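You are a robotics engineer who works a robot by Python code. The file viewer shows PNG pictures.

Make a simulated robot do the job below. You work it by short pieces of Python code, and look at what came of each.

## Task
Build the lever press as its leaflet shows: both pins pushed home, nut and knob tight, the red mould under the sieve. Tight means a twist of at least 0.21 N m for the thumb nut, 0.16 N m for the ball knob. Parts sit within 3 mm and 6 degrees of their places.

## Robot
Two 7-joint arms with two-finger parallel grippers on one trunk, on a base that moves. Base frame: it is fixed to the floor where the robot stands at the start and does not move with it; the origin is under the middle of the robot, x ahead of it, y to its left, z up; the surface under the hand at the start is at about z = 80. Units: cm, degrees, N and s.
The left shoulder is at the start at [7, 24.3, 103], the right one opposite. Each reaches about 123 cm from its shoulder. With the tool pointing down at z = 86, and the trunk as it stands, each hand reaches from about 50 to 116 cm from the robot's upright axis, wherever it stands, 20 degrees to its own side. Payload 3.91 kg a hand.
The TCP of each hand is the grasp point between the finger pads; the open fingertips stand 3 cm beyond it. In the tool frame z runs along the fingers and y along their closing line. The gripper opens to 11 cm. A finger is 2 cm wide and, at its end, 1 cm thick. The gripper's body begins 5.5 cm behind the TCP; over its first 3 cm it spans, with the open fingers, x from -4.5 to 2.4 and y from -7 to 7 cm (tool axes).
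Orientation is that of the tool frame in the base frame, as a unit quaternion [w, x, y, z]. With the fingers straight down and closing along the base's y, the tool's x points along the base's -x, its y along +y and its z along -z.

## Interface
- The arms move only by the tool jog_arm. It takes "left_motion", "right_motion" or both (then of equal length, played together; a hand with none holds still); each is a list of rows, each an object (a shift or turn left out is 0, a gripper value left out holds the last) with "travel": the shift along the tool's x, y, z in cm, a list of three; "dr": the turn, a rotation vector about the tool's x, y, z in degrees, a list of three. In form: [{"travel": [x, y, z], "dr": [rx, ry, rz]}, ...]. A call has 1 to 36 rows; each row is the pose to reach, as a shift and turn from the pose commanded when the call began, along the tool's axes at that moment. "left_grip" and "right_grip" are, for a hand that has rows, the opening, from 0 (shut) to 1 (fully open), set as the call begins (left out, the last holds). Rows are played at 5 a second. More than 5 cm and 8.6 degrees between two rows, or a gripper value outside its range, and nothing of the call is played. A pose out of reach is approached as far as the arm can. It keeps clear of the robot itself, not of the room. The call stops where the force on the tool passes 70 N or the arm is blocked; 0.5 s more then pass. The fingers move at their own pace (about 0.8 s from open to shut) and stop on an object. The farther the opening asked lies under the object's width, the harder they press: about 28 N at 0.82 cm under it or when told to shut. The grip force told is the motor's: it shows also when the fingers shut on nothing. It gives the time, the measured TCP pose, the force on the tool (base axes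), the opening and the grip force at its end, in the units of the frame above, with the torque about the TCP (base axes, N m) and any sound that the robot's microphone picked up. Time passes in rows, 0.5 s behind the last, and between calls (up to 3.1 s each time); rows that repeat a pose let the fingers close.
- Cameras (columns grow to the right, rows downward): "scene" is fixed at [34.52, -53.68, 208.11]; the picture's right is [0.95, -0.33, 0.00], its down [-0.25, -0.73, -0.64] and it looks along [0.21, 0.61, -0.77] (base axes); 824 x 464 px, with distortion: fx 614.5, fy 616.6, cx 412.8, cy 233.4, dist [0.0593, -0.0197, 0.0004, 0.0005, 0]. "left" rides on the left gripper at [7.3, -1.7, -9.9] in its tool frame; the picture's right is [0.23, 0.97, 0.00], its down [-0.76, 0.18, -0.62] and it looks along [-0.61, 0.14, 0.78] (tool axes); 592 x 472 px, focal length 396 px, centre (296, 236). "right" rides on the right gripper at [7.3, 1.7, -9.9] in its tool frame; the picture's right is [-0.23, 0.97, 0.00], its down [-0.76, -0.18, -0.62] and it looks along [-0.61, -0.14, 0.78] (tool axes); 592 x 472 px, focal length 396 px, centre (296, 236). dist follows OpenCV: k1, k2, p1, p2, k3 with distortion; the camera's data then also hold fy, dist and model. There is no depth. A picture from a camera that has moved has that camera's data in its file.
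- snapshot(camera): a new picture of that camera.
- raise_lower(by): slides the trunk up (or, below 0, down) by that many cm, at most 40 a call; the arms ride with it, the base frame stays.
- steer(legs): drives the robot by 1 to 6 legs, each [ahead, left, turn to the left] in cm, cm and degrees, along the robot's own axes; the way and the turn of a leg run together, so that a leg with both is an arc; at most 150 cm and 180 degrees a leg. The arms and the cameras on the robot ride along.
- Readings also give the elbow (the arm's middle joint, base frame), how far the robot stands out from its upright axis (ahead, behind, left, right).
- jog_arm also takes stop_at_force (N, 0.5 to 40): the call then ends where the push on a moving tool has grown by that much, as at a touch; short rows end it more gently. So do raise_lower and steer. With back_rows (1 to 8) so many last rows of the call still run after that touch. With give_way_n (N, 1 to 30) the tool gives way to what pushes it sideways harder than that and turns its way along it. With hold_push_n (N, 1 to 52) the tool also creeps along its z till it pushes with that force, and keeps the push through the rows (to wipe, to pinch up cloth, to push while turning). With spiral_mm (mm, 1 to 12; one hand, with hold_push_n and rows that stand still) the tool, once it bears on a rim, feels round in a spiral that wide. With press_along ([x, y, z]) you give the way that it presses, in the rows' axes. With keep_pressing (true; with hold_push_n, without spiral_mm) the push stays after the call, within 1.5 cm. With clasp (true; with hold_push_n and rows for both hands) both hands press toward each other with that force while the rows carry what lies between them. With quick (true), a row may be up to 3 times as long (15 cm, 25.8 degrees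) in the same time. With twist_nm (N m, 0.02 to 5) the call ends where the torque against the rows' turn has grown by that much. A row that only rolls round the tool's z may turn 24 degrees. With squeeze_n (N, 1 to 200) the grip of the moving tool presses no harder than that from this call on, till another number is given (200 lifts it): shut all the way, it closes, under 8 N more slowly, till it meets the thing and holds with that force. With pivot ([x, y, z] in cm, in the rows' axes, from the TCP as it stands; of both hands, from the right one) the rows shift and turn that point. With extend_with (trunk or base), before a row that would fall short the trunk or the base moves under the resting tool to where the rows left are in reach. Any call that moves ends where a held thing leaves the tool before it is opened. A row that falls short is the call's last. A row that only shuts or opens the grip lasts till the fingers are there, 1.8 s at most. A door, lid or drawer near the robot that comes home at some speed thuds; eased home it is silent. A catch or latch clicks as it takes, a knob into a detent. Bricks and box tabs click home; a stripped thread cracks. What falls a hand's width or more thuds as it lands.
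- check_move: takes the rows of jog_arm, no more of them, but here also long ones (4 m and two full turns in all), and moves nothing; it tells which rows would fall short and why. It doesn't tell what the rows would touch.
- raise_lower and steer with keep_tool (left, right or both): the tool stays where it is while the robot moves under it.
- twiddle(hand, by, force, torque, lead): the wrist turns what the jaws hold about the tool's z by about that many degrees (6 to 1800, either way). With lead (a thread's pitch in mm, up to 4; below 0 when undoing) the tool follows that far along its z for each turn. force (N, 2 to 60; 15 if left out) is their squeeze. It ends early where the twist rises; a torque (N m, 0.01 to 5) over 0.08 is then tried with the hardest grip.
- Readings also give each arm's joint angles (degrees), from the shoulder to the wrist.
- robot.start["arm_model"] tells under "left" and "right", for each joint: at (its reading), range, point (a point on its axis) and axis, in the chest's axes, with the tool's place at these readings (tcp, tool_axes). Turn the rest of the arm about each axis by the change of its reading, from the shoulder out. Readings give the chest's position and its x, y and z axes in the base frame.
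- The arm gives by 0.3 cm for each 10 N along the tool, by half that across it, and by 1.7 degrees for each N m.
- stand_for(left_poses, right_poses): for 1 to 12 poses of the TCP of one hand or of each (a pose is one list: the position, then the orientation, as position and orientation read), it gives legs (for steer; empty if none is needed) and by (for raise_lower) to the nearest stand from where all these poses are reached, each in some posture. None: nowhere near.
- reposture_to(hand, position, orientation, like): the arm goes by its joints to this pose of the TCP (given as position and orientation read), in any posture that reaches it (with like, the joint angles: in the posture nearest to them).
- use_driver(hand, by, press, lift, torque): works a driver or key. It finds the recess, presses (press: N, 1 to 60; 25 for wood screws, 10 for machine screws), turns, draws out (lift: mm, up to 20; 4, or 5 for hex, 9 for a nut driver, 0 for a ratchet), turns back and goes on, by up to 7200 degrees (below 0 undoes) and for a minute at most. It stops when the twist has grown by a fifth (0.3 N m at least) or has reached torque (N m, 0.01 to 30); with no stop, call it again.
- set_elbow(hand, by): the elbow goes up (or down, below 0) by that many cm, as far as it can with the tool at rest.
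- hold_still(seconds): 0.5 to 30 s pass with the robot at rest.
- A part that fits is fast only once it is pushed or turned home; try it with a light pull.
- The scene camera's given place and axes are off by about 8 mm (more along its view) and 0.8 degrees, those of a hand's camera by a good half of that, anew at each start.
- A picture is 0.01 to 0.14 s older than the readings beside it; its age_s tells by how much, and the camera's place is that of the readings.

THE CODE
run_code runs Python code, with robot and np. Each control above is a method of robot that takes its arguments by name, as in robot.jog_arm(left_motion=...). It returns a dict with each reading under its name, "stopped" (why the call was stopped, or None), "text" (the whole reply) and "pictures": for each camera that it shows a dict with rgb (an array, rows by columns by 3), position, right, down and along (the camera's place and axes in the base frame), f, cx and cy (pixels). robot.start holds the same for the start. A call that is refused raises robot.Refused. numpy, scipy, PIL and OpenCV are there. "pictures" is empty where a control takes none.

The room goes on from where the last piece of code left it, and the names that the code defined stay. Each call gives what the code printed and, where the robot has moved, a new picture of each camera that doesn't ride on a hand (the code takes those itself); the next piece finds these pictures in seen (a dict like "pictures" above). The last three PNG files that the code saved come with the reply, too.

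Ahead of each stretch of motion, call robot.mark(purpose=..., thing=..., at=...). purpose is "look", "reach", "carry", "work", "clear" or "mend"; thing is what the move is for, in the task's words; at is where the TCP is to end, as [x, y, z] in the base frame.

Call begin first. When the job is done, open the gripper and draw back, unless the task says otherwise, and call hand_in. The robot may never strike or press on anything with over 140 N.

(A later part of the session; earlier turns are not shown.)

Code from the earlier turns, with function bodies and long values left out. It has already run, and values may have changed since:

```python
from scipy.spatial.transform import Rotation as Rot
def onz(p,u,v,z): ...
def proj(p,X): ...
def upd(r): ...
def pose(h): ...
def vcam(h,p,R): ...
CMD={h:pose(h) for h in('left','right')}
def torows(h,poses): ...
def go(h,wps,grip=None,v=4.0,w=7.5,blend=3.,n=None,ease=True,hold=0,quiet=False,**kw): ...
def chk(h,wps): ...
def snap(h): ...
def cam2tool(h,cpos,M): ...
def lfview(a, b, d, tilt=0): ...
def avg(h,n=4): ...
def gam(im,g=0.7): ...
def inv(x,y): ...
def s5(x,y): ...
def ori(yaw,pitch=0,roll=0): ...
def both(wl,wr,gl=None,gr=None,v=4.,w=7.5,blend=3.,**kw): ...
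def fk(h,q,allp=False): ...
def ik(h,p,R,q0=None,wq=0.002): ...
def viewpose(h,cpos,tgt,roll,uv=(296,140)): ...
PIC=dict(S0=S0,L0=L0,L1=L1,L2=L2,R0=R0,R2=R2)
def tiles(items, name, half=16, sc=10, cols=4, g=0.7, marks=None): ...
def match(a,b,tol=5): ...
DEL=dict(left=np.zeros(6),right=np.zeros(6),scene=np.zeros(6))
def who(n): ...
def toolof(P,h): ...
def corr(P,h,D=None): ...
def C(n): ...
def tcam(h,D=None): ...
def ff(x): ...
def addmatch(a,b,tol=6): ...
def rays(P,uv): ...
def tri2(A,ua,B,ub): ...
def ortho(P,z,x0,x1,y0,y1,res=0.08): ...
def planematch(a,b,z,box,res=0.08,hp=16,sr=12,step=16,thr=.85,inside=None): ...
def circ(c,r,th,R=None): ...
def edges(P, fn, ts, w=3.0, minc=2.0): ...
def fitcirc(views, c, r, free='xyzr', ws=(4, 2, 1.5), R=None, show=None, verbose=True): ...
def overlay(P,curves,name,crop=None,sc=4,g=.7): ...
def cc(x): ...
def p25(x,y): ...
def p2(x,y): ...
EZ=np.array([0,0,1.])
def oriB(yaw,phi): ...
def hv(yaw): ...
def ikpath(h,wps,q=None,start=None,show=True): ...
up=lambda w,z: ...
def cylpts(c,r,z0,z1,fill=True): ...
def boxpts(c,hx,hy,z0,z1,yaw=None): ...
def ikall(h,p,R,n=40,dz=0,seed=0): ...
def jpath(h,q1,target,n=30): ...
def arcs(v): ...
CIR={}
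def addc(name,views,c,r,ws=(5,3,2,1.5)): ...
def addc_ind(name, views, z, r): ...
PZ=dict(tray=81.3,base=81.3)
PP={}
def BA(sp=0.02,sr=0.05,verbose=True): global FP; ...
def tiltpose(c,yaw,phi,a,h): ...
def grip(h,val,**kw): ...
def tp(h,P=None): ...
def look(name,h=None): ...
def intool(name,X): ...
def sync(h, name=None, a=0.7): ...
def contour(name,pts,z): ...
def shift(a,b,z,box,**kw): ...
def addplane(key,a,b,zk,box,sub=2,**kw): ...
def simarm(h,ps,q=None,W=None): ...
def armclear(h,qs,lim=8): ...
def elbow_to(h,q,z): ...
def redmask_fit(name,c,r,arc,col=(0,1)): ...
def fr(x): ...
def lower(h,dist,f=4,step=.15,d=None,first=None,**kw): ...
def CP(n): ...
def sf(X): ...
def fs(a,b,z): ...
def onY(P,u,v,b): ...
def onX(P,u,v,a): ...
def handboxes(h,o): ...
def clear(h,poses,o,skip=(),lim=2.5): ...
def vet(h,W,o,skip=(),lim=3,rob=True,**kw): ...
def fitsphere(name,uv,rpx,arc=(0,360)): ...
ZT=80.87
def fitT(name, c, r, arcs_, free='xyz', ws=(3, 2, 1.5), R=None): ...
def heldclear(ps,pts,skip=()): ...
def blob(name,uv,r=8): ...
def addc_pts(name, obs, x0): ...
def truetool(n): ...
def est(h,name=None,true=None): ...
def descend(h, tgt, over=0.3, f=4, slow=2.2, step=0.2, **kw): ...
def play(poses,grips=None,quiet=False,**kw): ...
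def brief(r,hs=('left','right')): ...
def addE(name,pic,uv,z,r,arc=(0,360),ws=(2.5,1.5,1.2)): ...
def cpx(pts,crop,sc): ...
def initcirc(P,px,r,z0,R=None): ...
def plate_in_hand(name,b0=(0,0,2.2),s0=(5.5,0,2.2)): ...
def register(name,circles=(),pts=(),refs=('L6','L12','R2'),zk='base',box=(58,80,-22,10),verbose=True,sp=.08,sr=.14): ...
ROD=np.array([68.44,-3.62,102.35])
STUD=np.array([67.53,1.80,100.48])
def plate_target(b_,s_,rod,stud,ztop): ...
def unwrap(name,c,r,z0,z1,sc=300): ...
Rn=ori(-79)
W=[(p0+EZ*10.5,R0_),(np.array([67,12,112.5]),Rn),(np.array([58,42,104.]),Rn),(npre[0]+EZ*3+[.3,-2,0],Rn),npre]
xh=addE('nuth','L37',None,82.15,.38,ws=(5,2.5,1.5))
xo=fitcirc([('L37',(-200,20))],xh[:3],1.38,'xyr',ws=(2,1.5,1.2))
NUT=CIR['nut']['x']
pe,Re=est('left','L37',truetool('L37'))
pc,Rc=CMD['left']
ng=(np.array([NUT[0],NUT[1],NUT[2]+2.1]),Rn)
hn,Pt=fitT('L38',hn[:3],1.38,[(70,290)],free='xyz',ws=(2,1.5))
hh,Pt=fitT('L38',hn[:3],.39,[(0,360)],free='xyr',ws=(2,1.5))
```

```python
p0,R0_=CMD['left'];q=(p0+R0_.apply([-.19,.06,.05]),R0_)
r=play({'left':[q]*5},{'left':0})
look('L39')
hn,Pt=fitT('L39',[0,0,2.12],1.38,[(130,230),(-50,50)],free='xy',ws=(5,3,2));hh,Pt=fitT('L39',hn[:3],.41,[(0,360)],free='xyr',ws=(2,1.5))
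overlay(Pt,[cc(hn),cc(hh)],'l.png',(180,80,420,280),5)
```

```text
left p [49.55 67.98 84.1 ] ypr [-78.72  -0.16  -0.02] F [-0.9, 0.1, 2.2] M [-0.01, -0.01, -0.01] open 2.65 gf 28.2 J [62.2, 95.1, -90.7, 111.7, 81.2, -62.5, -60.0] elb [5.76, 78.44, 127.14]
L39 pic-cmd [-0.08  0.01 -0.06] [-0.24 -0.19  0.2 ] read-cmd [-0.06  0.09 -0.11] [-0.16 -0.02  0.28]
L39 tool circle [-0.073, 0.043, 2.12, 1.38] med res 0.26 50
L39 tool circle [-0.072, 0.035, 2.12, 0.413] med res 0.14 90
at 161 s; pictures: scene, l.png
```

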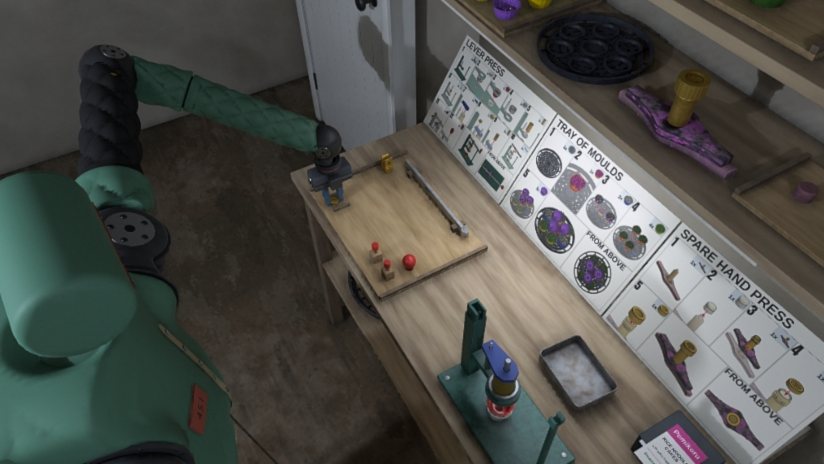

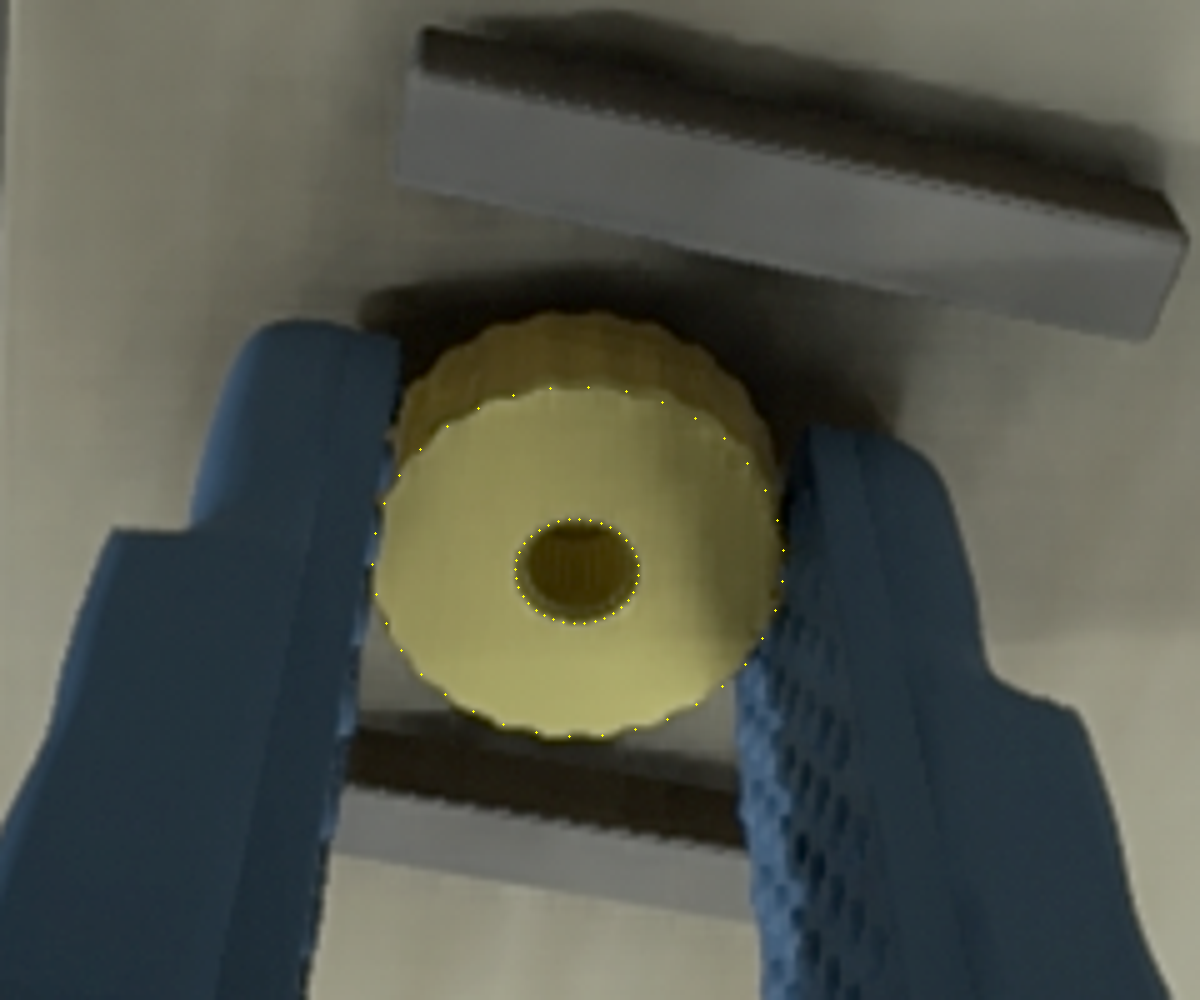

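```python
HN=np.array([-.03,.02,2.05]);Rs=ori(-35)
tn=np.r_[STUD[:2],0]-Rs.apply([HN[0],HN[1],0]);hov=(np.r_[tn[:2],106.6],Rs)
CMD['left']=(CMD['left'][0]+[-.05,.12,.25],Rot.from_rotvec(np.radians([.1,-.1,.1]))*CMD['left'][1])
W=[up(ng,8),(np.array([56,45,104.]),ori(-65)),(np.array([64,14,112.]),ori(-42)),(hov[0]+EZ*5.5,Rs),hov]
ps=vet('left',W,2.7,lim=4,blend=2.,v=4.3,rob=False)
clear('left',[(np.r_[tn[:2],102.3],ori(y)) for y in range(-250,90,10)],3.6,('stud','plate','barrel'),4)
robot.mark(purpose='carry',thing='thumb nut onto the stud',at=[float(tn[0]),float(tn[1]),103.7])
r=go('left',W,v=4.3,blend=2.)
look('L40');look('R20')
hn,Pt=fitT('L40',HN,1.38,[(130,230),(-50,50)],free='xy',ws=(2,1.5))
xs=fitcirc(['L40'],STUD,.21,'xyr',ws=(6,3,1.2))
overlay('L40',[cc(xs),cc(np.r_[ROD,.46])],'l.png',(100,0,500,280),3.5)
```

```text
clear 22 {'floor': (2.43, 'f-t', 0), 'post': (1.2, 'f+m', 21), 'rod': (3.0, 'f-t', 21), 'stud': (3.45, 'f+t', 21)}
arm {} end q [ 81.  32. -79. 113.  85. -98.  45.] elbow [ 54.  49. 120.]
clear 34 {'post': (0.04, 'f+b', 25), 'rod': (1.1, 'f-b', 28)}
left p [ 67.67   1.9  106.69] ypr [-34.8   -0.14  -0.08] F [-0.6, 1.0, -1.4] M [-0.01, 0.0, 0.01] open 2.65 gf 27.5 J [83.0, 32.7, -81.9, 113.3, 85.8, -95.9, 45.2] elb [54.12, 50.4, 121.05]
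L40 pic-cmd [-0.02  0.03  0.1 ] [-0.14 -0.09  0.12] read-cmd [0.18 0.1  0.09] [-0.14 -0.07  0.2 ]
R20 pic-cmd [ 0.06 -0.2   0.07] [ 0.01  0.33 -0.07] read-cmd [ 0.03 -0.24  0.14] [ 0.01  0.22 -0.11]
L40 tool circle [-0.028, 0.055, 2.05, 1.38] med res 0.5 50
 circle [67.498, 1.758, 100.48, 0.175] med res 0.3 90
at 167 s; pictures: scene, l.png
```

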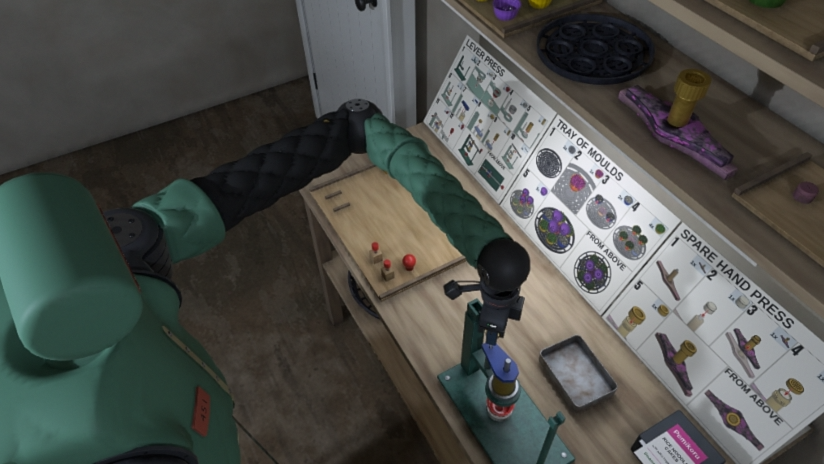

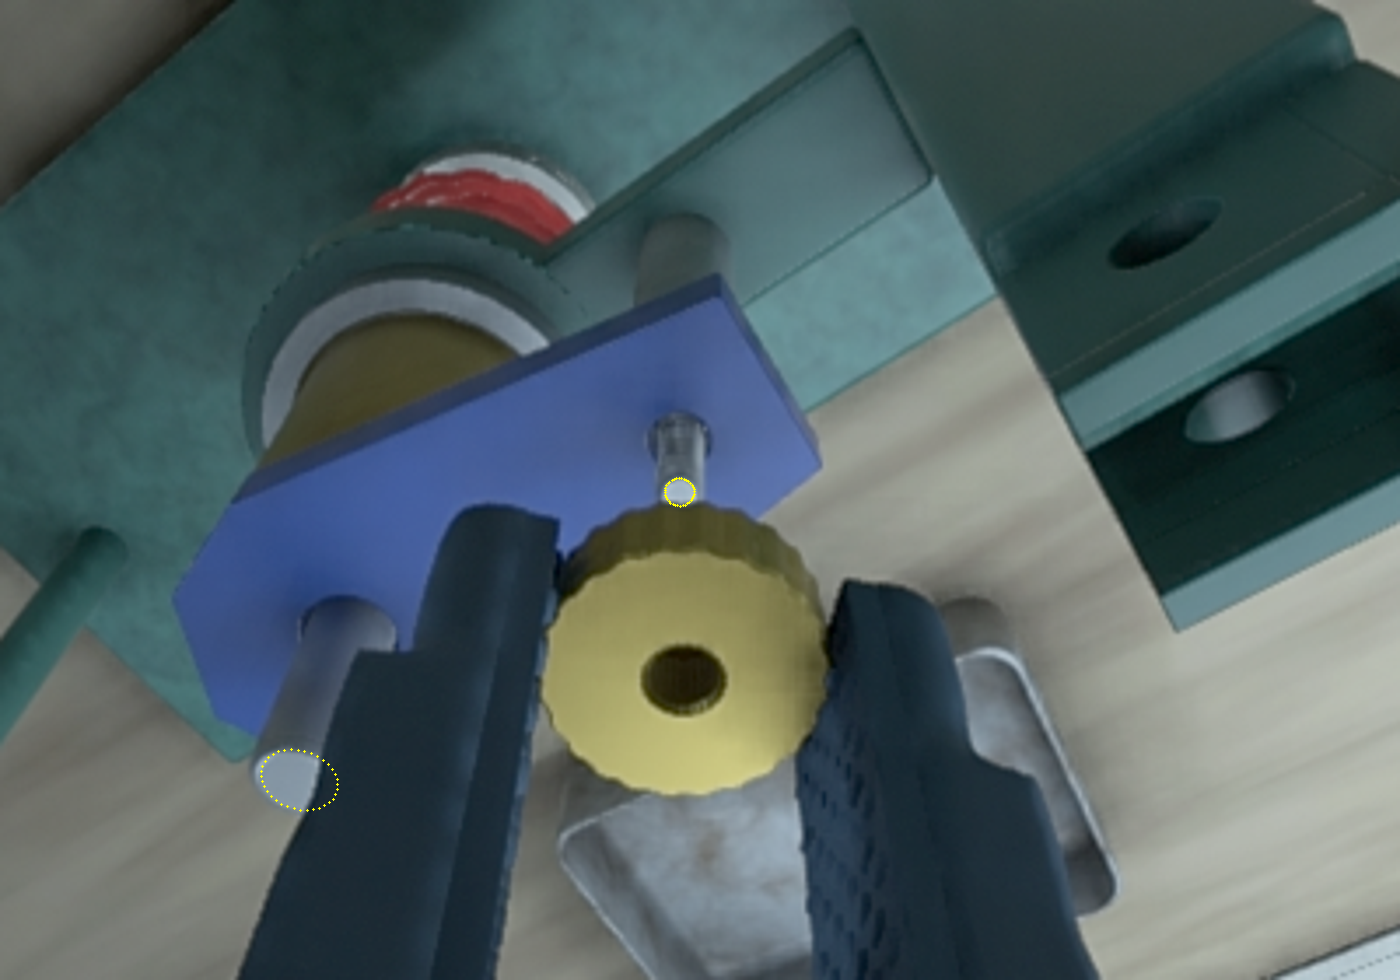

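```python
c=register('L40',[(np.r_[68.53,-3.56,92.34,2.96],(70,170))],pts=[(STUD,proj(C('L40'),xs[:3]))])
for q in cpx([(1062,398),(1090,452),(1163,597),(1180,632),(988,238),(1003,277)],(100,0),3.5): print(sf(onY(c,*q,9.7)),sf(onY(c,*q,9.8)),sf(onz(c,*q,106)))
p,R=truetool('L40');hh,Pt=fitT('L40',HN,.41,[(0,360)],free='xyr',ws=(2,1.5));print(p,p+R.apply(hh[:3])-STUD)
overlay(c,[cc(np.r_[STUD,.2])],'l.png',(360,0,592,200),6,g=.55)
```

```text
reg L40 142 [ 0.06  0.01 -0.07  0.01 -0.06 -0.02] res 0.08
[ -1.76   9.7  107.12] [ 1.76  9.8  99.72] [ -1.23   9.72 106.  ]
[ -1.54   9.7  107.54] [  2.17   9.8  100.5 ] [ -0.73   9.72 106.  ]
[ -0.5    9.7  107.84] [  4.08   9.8  101.06] [  0.75   9.73 106.  ]
[ -0.07   9.7  107.68] [  4.87   9.8  100.76] [  1.13   9.72 106.  ]
[ -3.53   9.7  108.86] [ -1.49   9.8  102.92] [ -2.55   9.75 106.  ]
[ -2.85   9.7  107.59] [ -0.25   9.8  100.6 ] [ -2.26   9.72 106.  ]
L40 tool circle [-0.035, 0.025, 2.05, 0.409] med res 0.07 90
[ 67.46   1.9  106.76] [-0.03  0.09  4.23]
at 167 s; pictures: l.png
```

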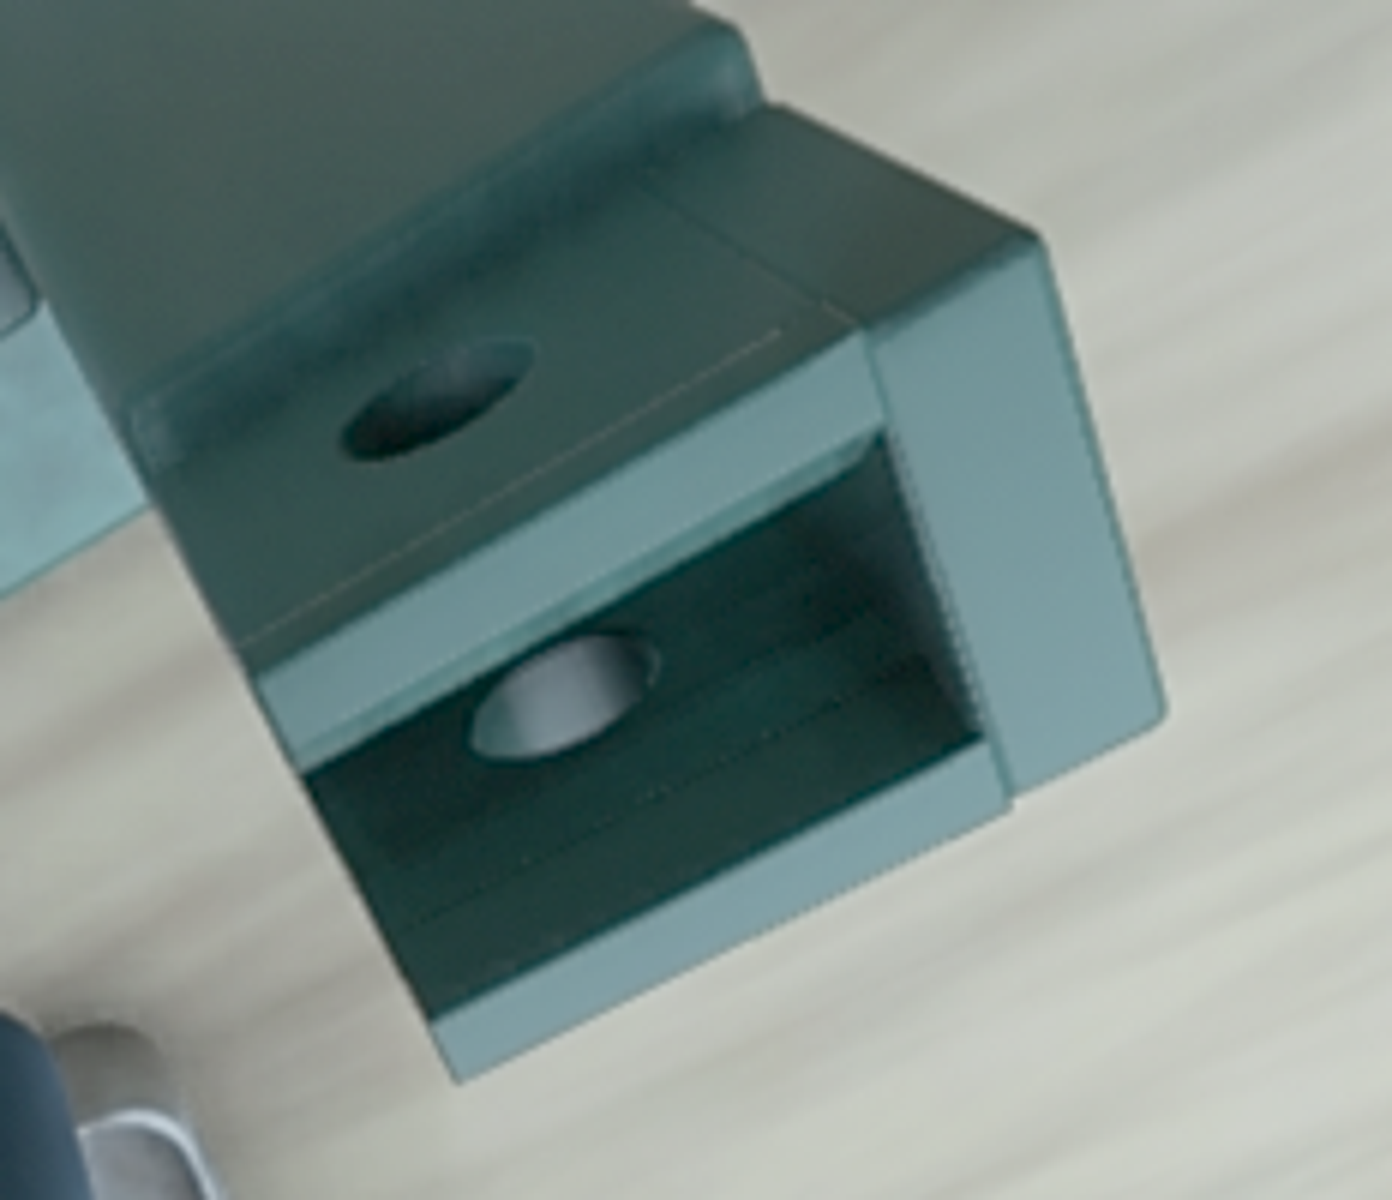

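```python
p0,R0_=CMD['left'];d=np.array([.02,-.09,0])
zs=[.4,.85,1.3,1.75,2.15,2.45]+list(np.arange(2.65,4.5,.15))
r=play({'left':[(p0+d*min(1,(i+1)/2)-EZ*z,R0_) for i,z in enumerate(zs)]},stop_at_force=4)
look('L41');look('R21')
hh,Pt=fitT('L41',HN,.41,[(0,360)],free='xyr',ws=(2,1.5))
overlay('L41',[cc(np.r_[STUD,.2])],'l.png',(180,60,420,260),5)
cr=register('R21',refs=('R3',),sr=.2,sp=.12)
overlay(cr,[cc(np.r_[STUD,.3])],'r.png',(350,100,460,200),10)
```

```text
STOPPED: stopped in row 17 (left hand): the force on the tool changed by as much as was asked; the commanded pose now lies on the row's line, as far along as the tool got
left p [ 67.71   1.86 102.9 ] ypr [-34.8   -0.14  -0.08] F [-2.6, -2.0, 0.8] M [0.02, 0.01, 0.03] open 2.62 gf 27.9 J [80.5, 32.7, -83.3, 112.9, 82.7, -94.1, 44.8] elb [54.19, 50.45, 118.91]
L41 pic-cmd [-0.08  0.12  0.08] [ 0.   -0.09  0.11] read-cmd [0.2  0.15 0.  ] [-0.14 -0.07  0.2 ]
R21 pic-cmd [ 0.05 -0.21  0.06] [ 0.04  0.33 -0.06] read-cmd [ 0.02 -0.25  0.12] [ 0.01  0.22 -0.11]
L41 tool circle [-0.02, 0.017, 2.05, 0.407] med res 0.07 90
reg R21 138 [ 0.03 -0.08  0.01 -0.06  0.01  0.01] res 0.09
at 171 s; pictures: scene, l.png, r.png
```

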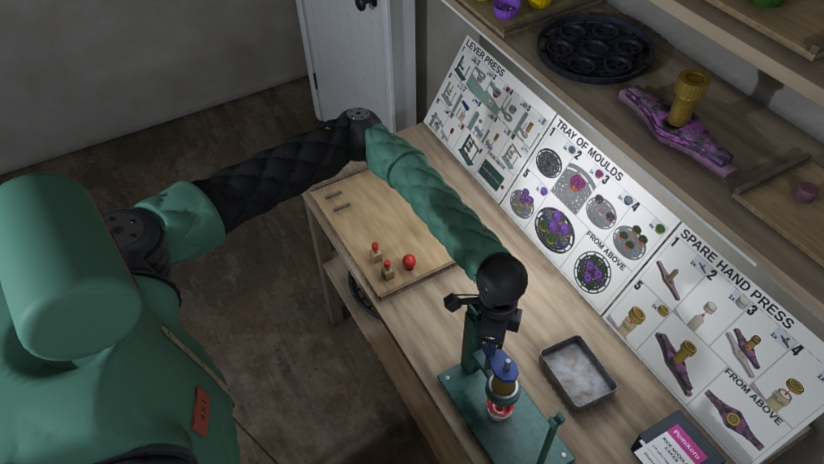

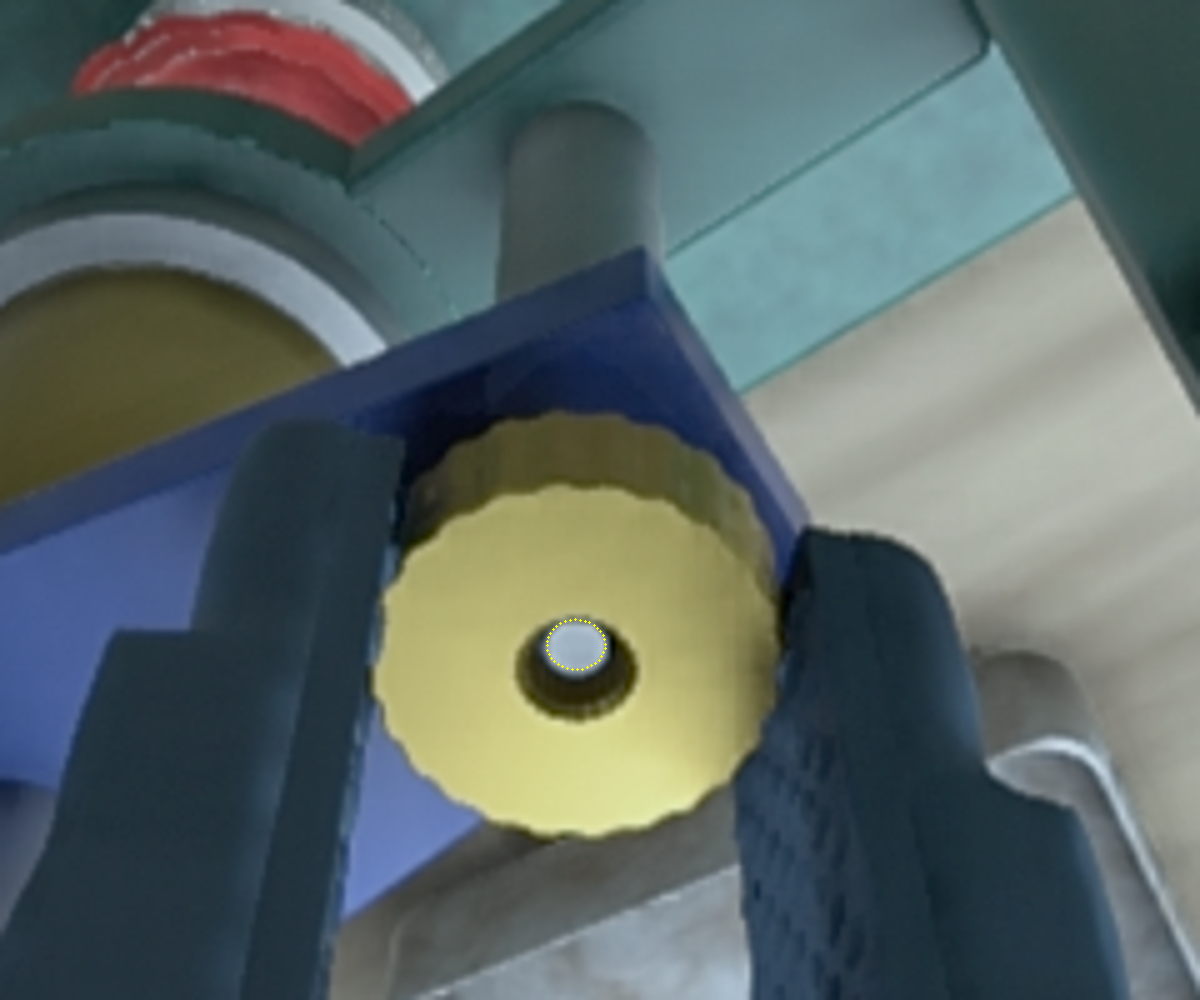

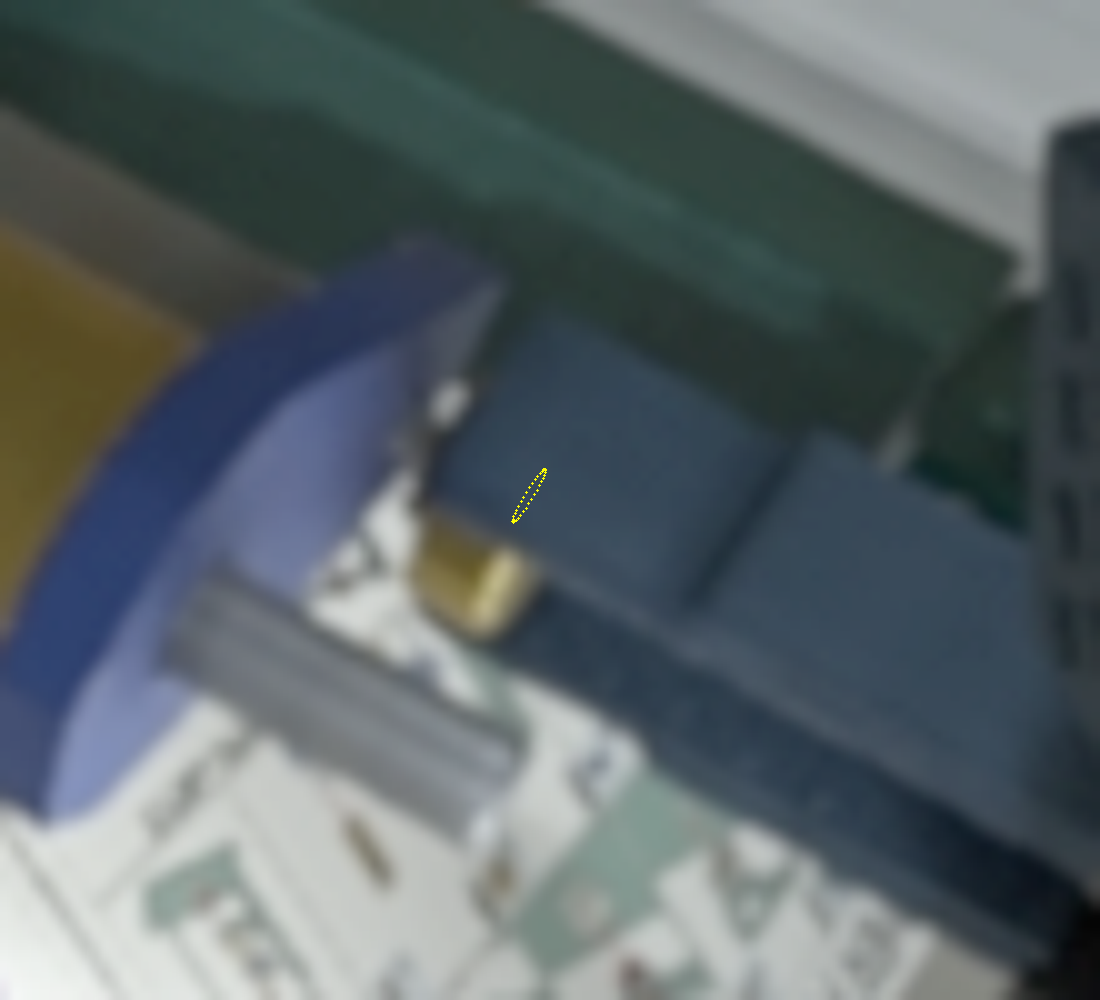

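```python
robot.mark(purpose='work',thing='screw the thumb nut down',at=[67.5,1.8,102.3])
r=upd(robot.twiddle(hand='left',by=360,force=15,torque=0.28,lead=1.0));brief(r,['left'])
CMD['left']=pose('left')
look('L42');look('R22')
overlay('L42',[cc(np.r_[STUD,.2])],'l.png',(180,60,420,260),5)
cr=register('R22',refs=('R3',),sr=.2,sp=.12)
overlay(cr,[cc(np.r_[STUD,.3])],'r.png',(350,100,460,200),10)
```

```text
left p [ 67.56   1.74 102.71] ypr [145.09  -0.33   0.1 ] F [0.8, -0.1, 0.0] M [0.02, -0.01, 0.02] open 4.14 gf 0.1 J [76.7, 32.1, -79.0, 112.9, 80.8, -97.8, -135.9] elb [53.27, 49.88, 116.28]
fingers rolled: 360.0
strokes: 3
L42 pic-cmd [-0.07 -0.04  0.07] [-0.19  0.11 -0.29] read-cmd [0. 0. 0.] [0. 0. 0.]
R22 pic-cmd [ 0.06 -0.2   0.05] [ 0.03  0.33 -0.06] read-cmd [ 0.03 -0.24  0.12] [ 0.01  0.22 -0.11]
reg R22 137 [ 0.04 -0.07  0.01 -0.05  0.02  0.01] res 0.09
at 189 s; pictures: scene, l.png, r.png
```

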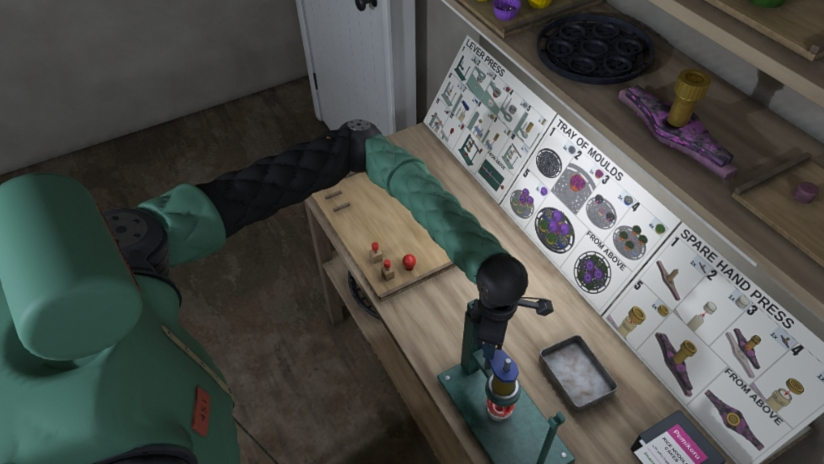

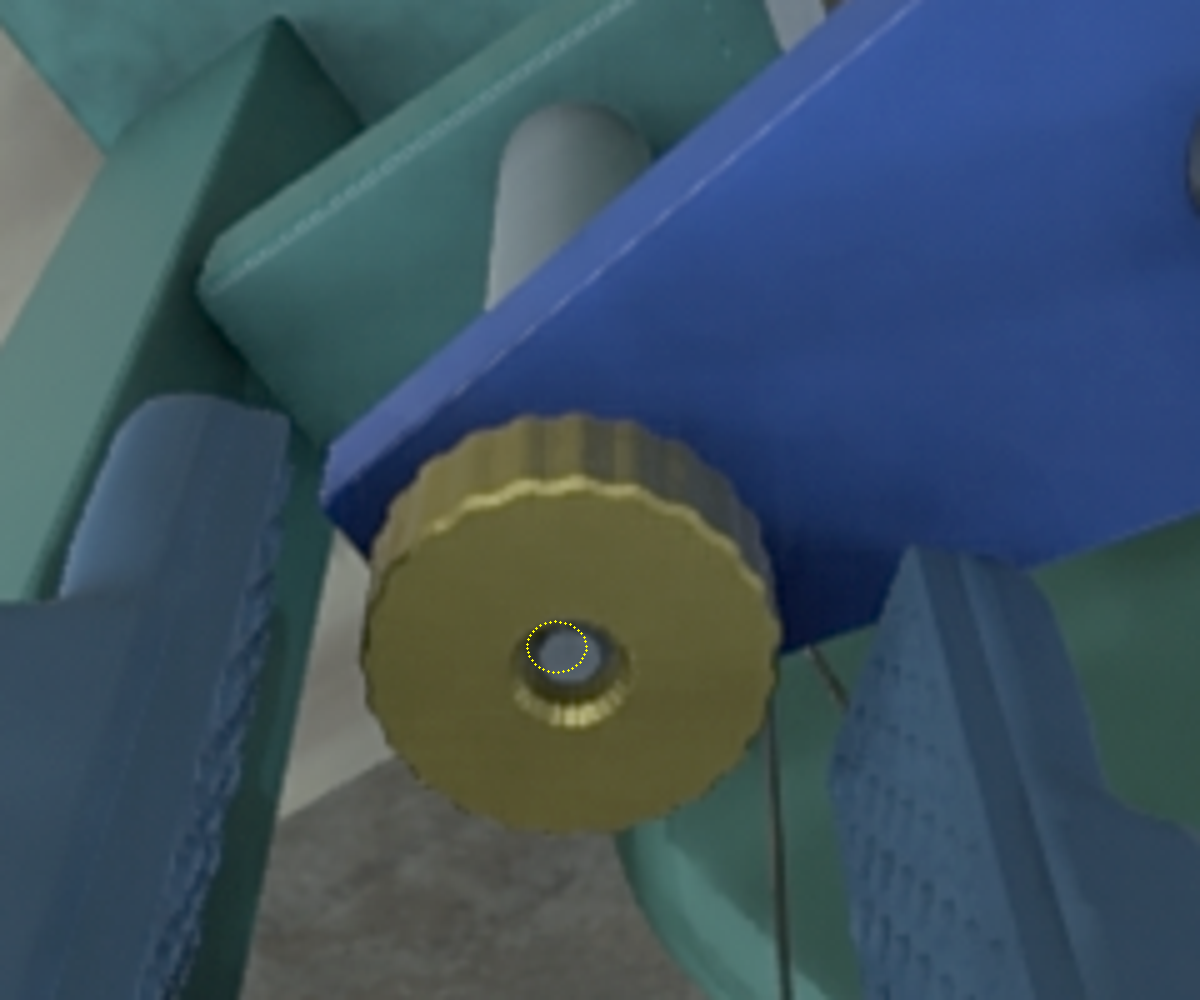

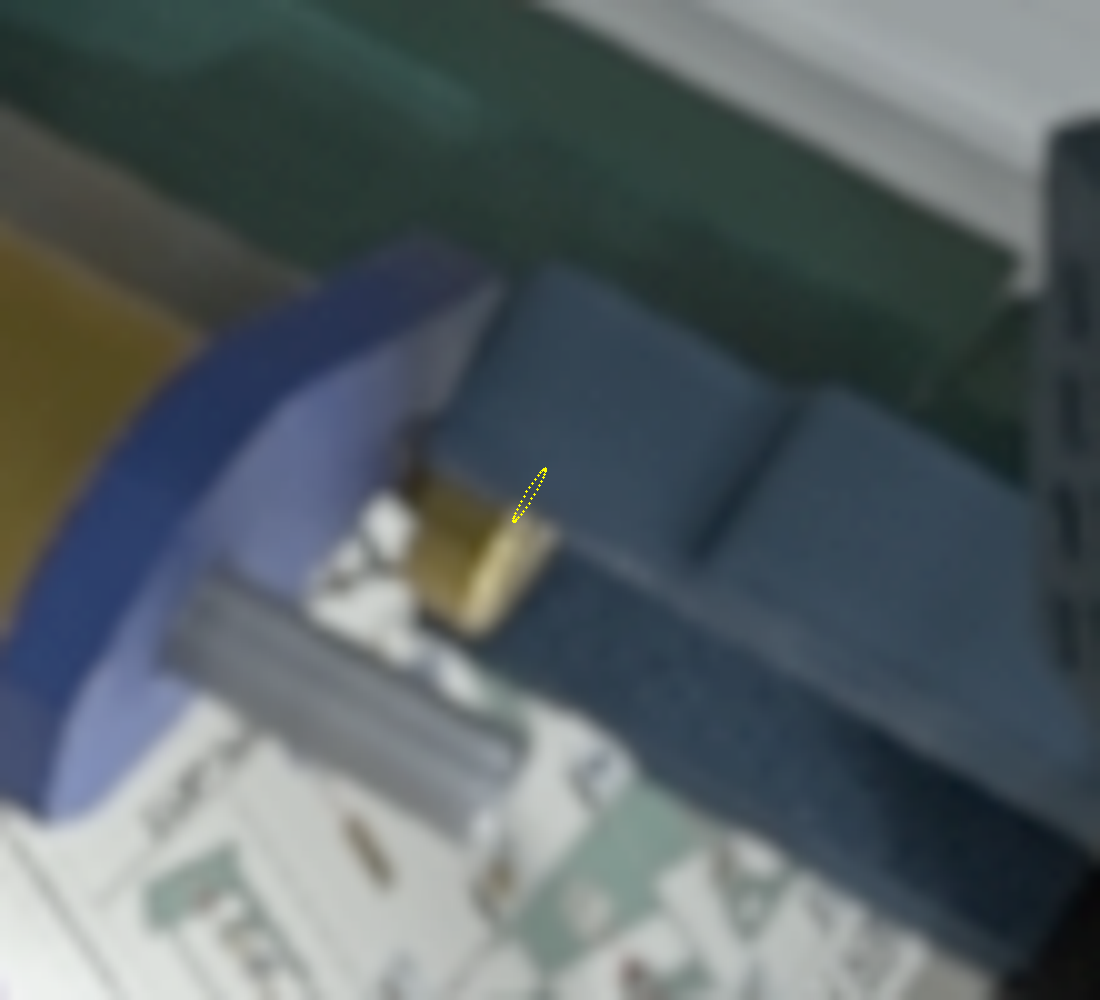

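```python
r=upd(robot.set_elbow(hand='left',by=16));brief(r,['left'])
r=upd(robot.twiddle(hand='left',by=1800,force=15,torque=0.28,lead=1.2));brief(r,['left'])
CMD['left']=pose('left')
look('L43');look('R23')
overlay('L43',[cc(np.r_[STUD,.2])],'l.png',(180,60,420,260),5)
cr=register('R23',refs=('R3',),sr=.2,sp=.12)
overlay(cr,[cc(np.r_[STUD,.3])],'r.png',(350,100,460,200),10)
```

```text
left p [ 67.58   1.78 102.72] ypr [144.98  -0.33   0.1 ] F [0.2, 0.7, 0.4] M [0.01, -0.02, -0.01] open 4.14 gf 0.1 J [98.9, 31.5, -104.7, 113.0, 93.0, -77.8, -134.9] elb [54.68, 49.61, 132.89]
left p [ 67.42   1.88 102.51] ypr [134.35  -0.32   0.13] F [-1.3, 0.9, -0.8] M [-0.02, 0.0, 0.01] open 4.02 gf 0.1 J [73.1, 31.4, -75.1, 112.9, 78.7, -100.9, -147.3] elb [53.35, 49.57, 113.54]
fingers rolled: 1090.0
strokes: 7
L43 pic-cmd [ 0.16 -0.06 -0.11] [ 0.    0.04 -0.18] read-cmd [0. 0. 0.] [0. 0. 0.]
R23 pic-cmd [ 0.06 -0.19  0.05] [ 0.03  0.33 -0.06] read-cmd [ 0.03 -0.23  0.12] [ 0.01  0.22 -0.11]
reg R23 140 [ 0.04 -0.08 -0.   -0.05  0.01  0.01] res 0.09
at 258 s; pictures: scene, l.png, r.png
```

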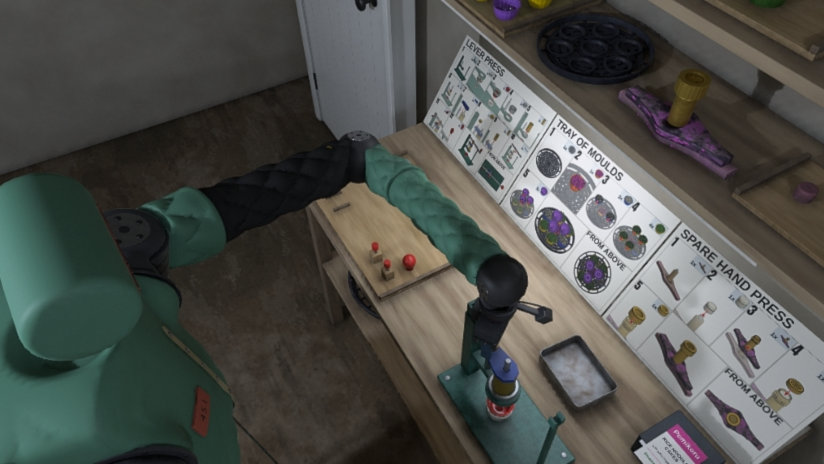

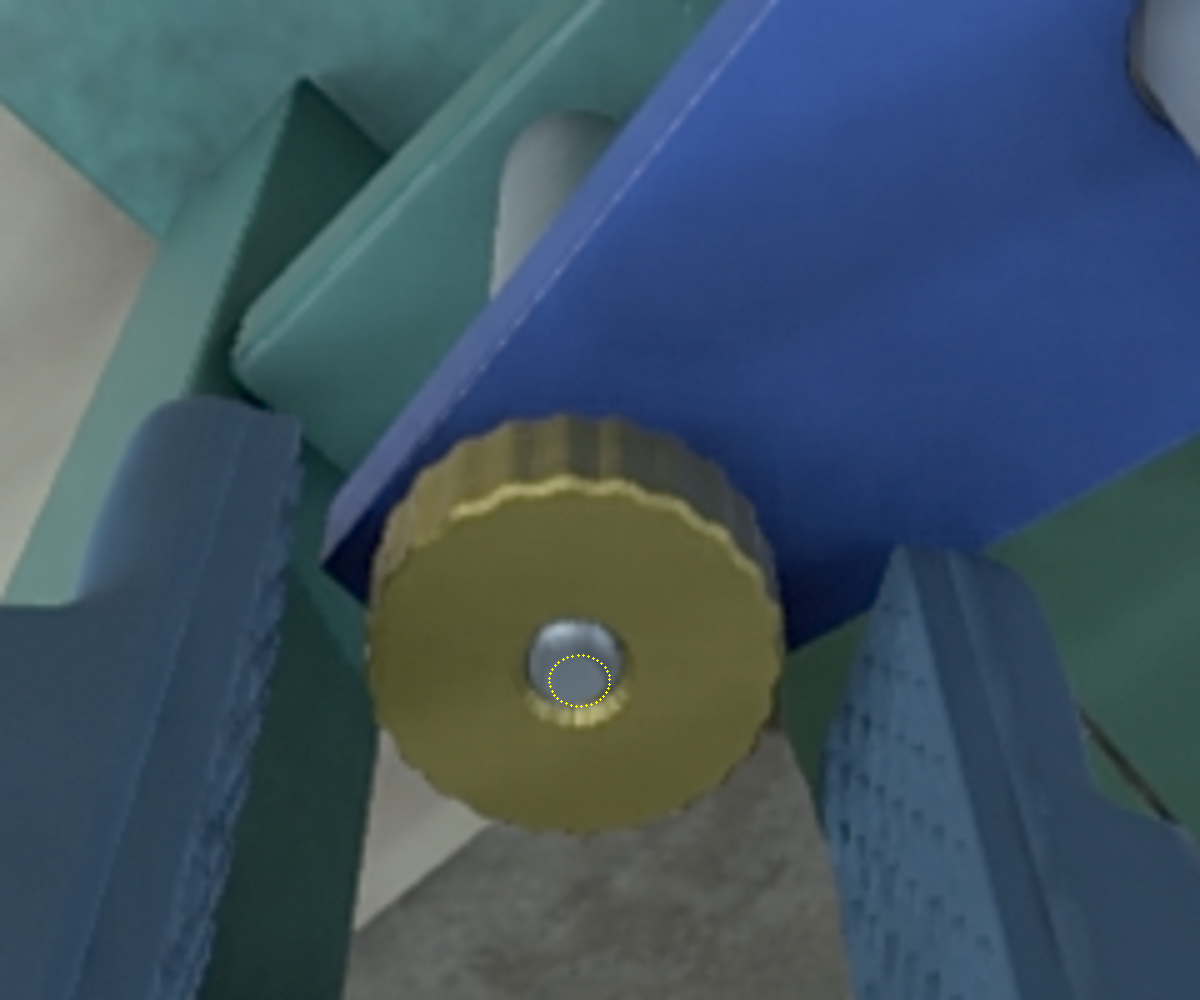

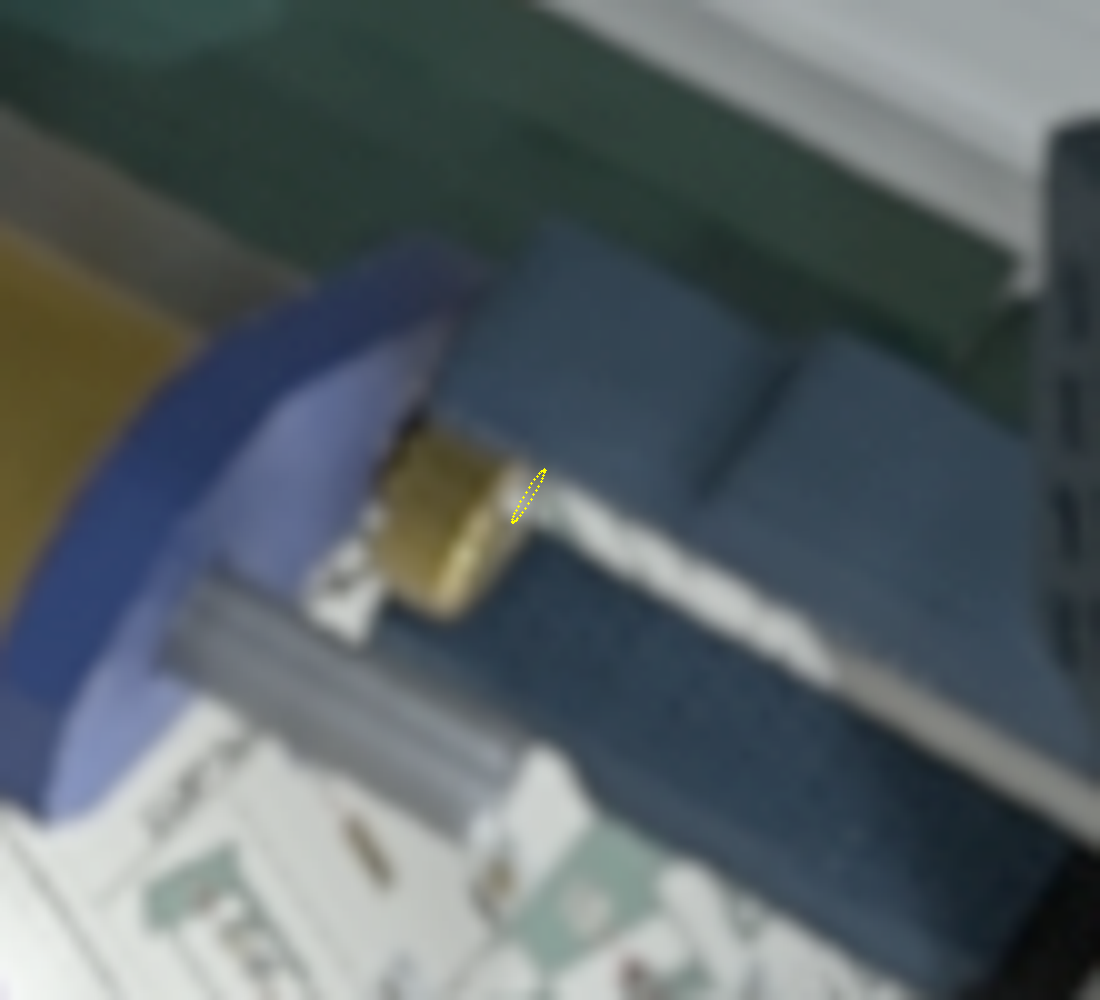

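```python
print(r['text']);print(r['stopped'])
```

```text
time_s: 257.5
left_position: [67.42, 1.88, 102.51]
left_orientation: [0.0, 0.922, -0.388, -0.003]
left_ft_force: [-1.3, 0.9, -0.8]
left_mean force: [-0.32, -0.09, -0.03]
left_moment: [-0.02, 0.0, 0.01]
left_opening: 4.02
left_finger_force: 0.1
left_joint angles: [73.1, 31.4, -75.1, 112.9, 78.7, -100.9, -147.3]
left_elbow: [53.35, 49.57, 113.54]
right_position: [61.78, -29.14, 103.06]
right_orientation: [0.121, -0.256, 0.834, 0.474]
right_ft_force: [0.9, -0.2, 0.9]
right_mean force: [0.18, -0.17, 0.01]
right_moment: [0.03, 0.02, -0.02]
right_opening: 10.99
right_finger_force: 0.1
right_joint angles: [15.2, 32.7, 3.6, 118.2, -81.3, 100.7, -171.3]
right_elbow: [22.46, -53.4, 83.82]
trunk travel left (down, up): [-70.7, 23.3]
robot x, y, heading: [0.07, -0.07, 0.0]
stands out: [76.5, 27.0, 57.7, 62.7]
chest position: [1.11, -0.12, 126.29]
chest axes: [[1.0, 0.0, -0.0085], [0.0, 1.0, 0.0015], [0.0085, -0.0015, 1.0]]
fingers rolled: 1090.0
strokes: 7
None
at 258 s; pictures: none, as the robot has not moved
```

```python
r=upd(robot.twiddle(hand='left',by=900,force=15,torque=0.28,lead=1.0));brief(r,['left']);print(r['stopped'],r['time_s'])
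CMD['left']=pose('left')
look('L44');look('R24')
overlay('L44',[cc(np.r_[STUD,.2])],'l.png',(180,60,420,260),5)
cr=register('R24',refs=('R3',),sr=.2,sp=.12)
overlay(cr,[cc(np.r_[STUD,.3])],'r.png',(350,100,460,200),10)
```

```text
STOPPED: the twist at the wrist rose to the torque asked for
left p [ 67.57   1.81 102.53] ypr [178.51  -0.35  -0.34] F [-0.2, -0.5, -0.1] M [-0.01, -0.01, -0.01] open 4.09 gf 0.1 J [70.1, 30.5, -71.4, 112.8, 76.9, -104.0, -103.5] elb [53.08, 48.45, 110.93]
fingers rolled: 144.0
strokes: 3
stopped: the twist at the wrist rose to the torque asked for
the twist at the wrist rose to the torque asked for 283.2
L44 pic-cmd [-0.08 -0.07 -0.07] [-0.15  0.11 -0.  ] read-cmd [0. 0. 0.] [0. 0. 0.]
R24 pic-cmd [ 0.06 -0.19  0.05] [ 0.03  0.34 -0.06] read-cmd [ 0.03 -0.23  0.12] [ 0.01  0.22 -0.11]
reg R24 138 [ 0.02 -0.07  0.01 -0.05  0.02  0.01] res 0.09
at 283 s; pictures: scene, l.png, r.png
```

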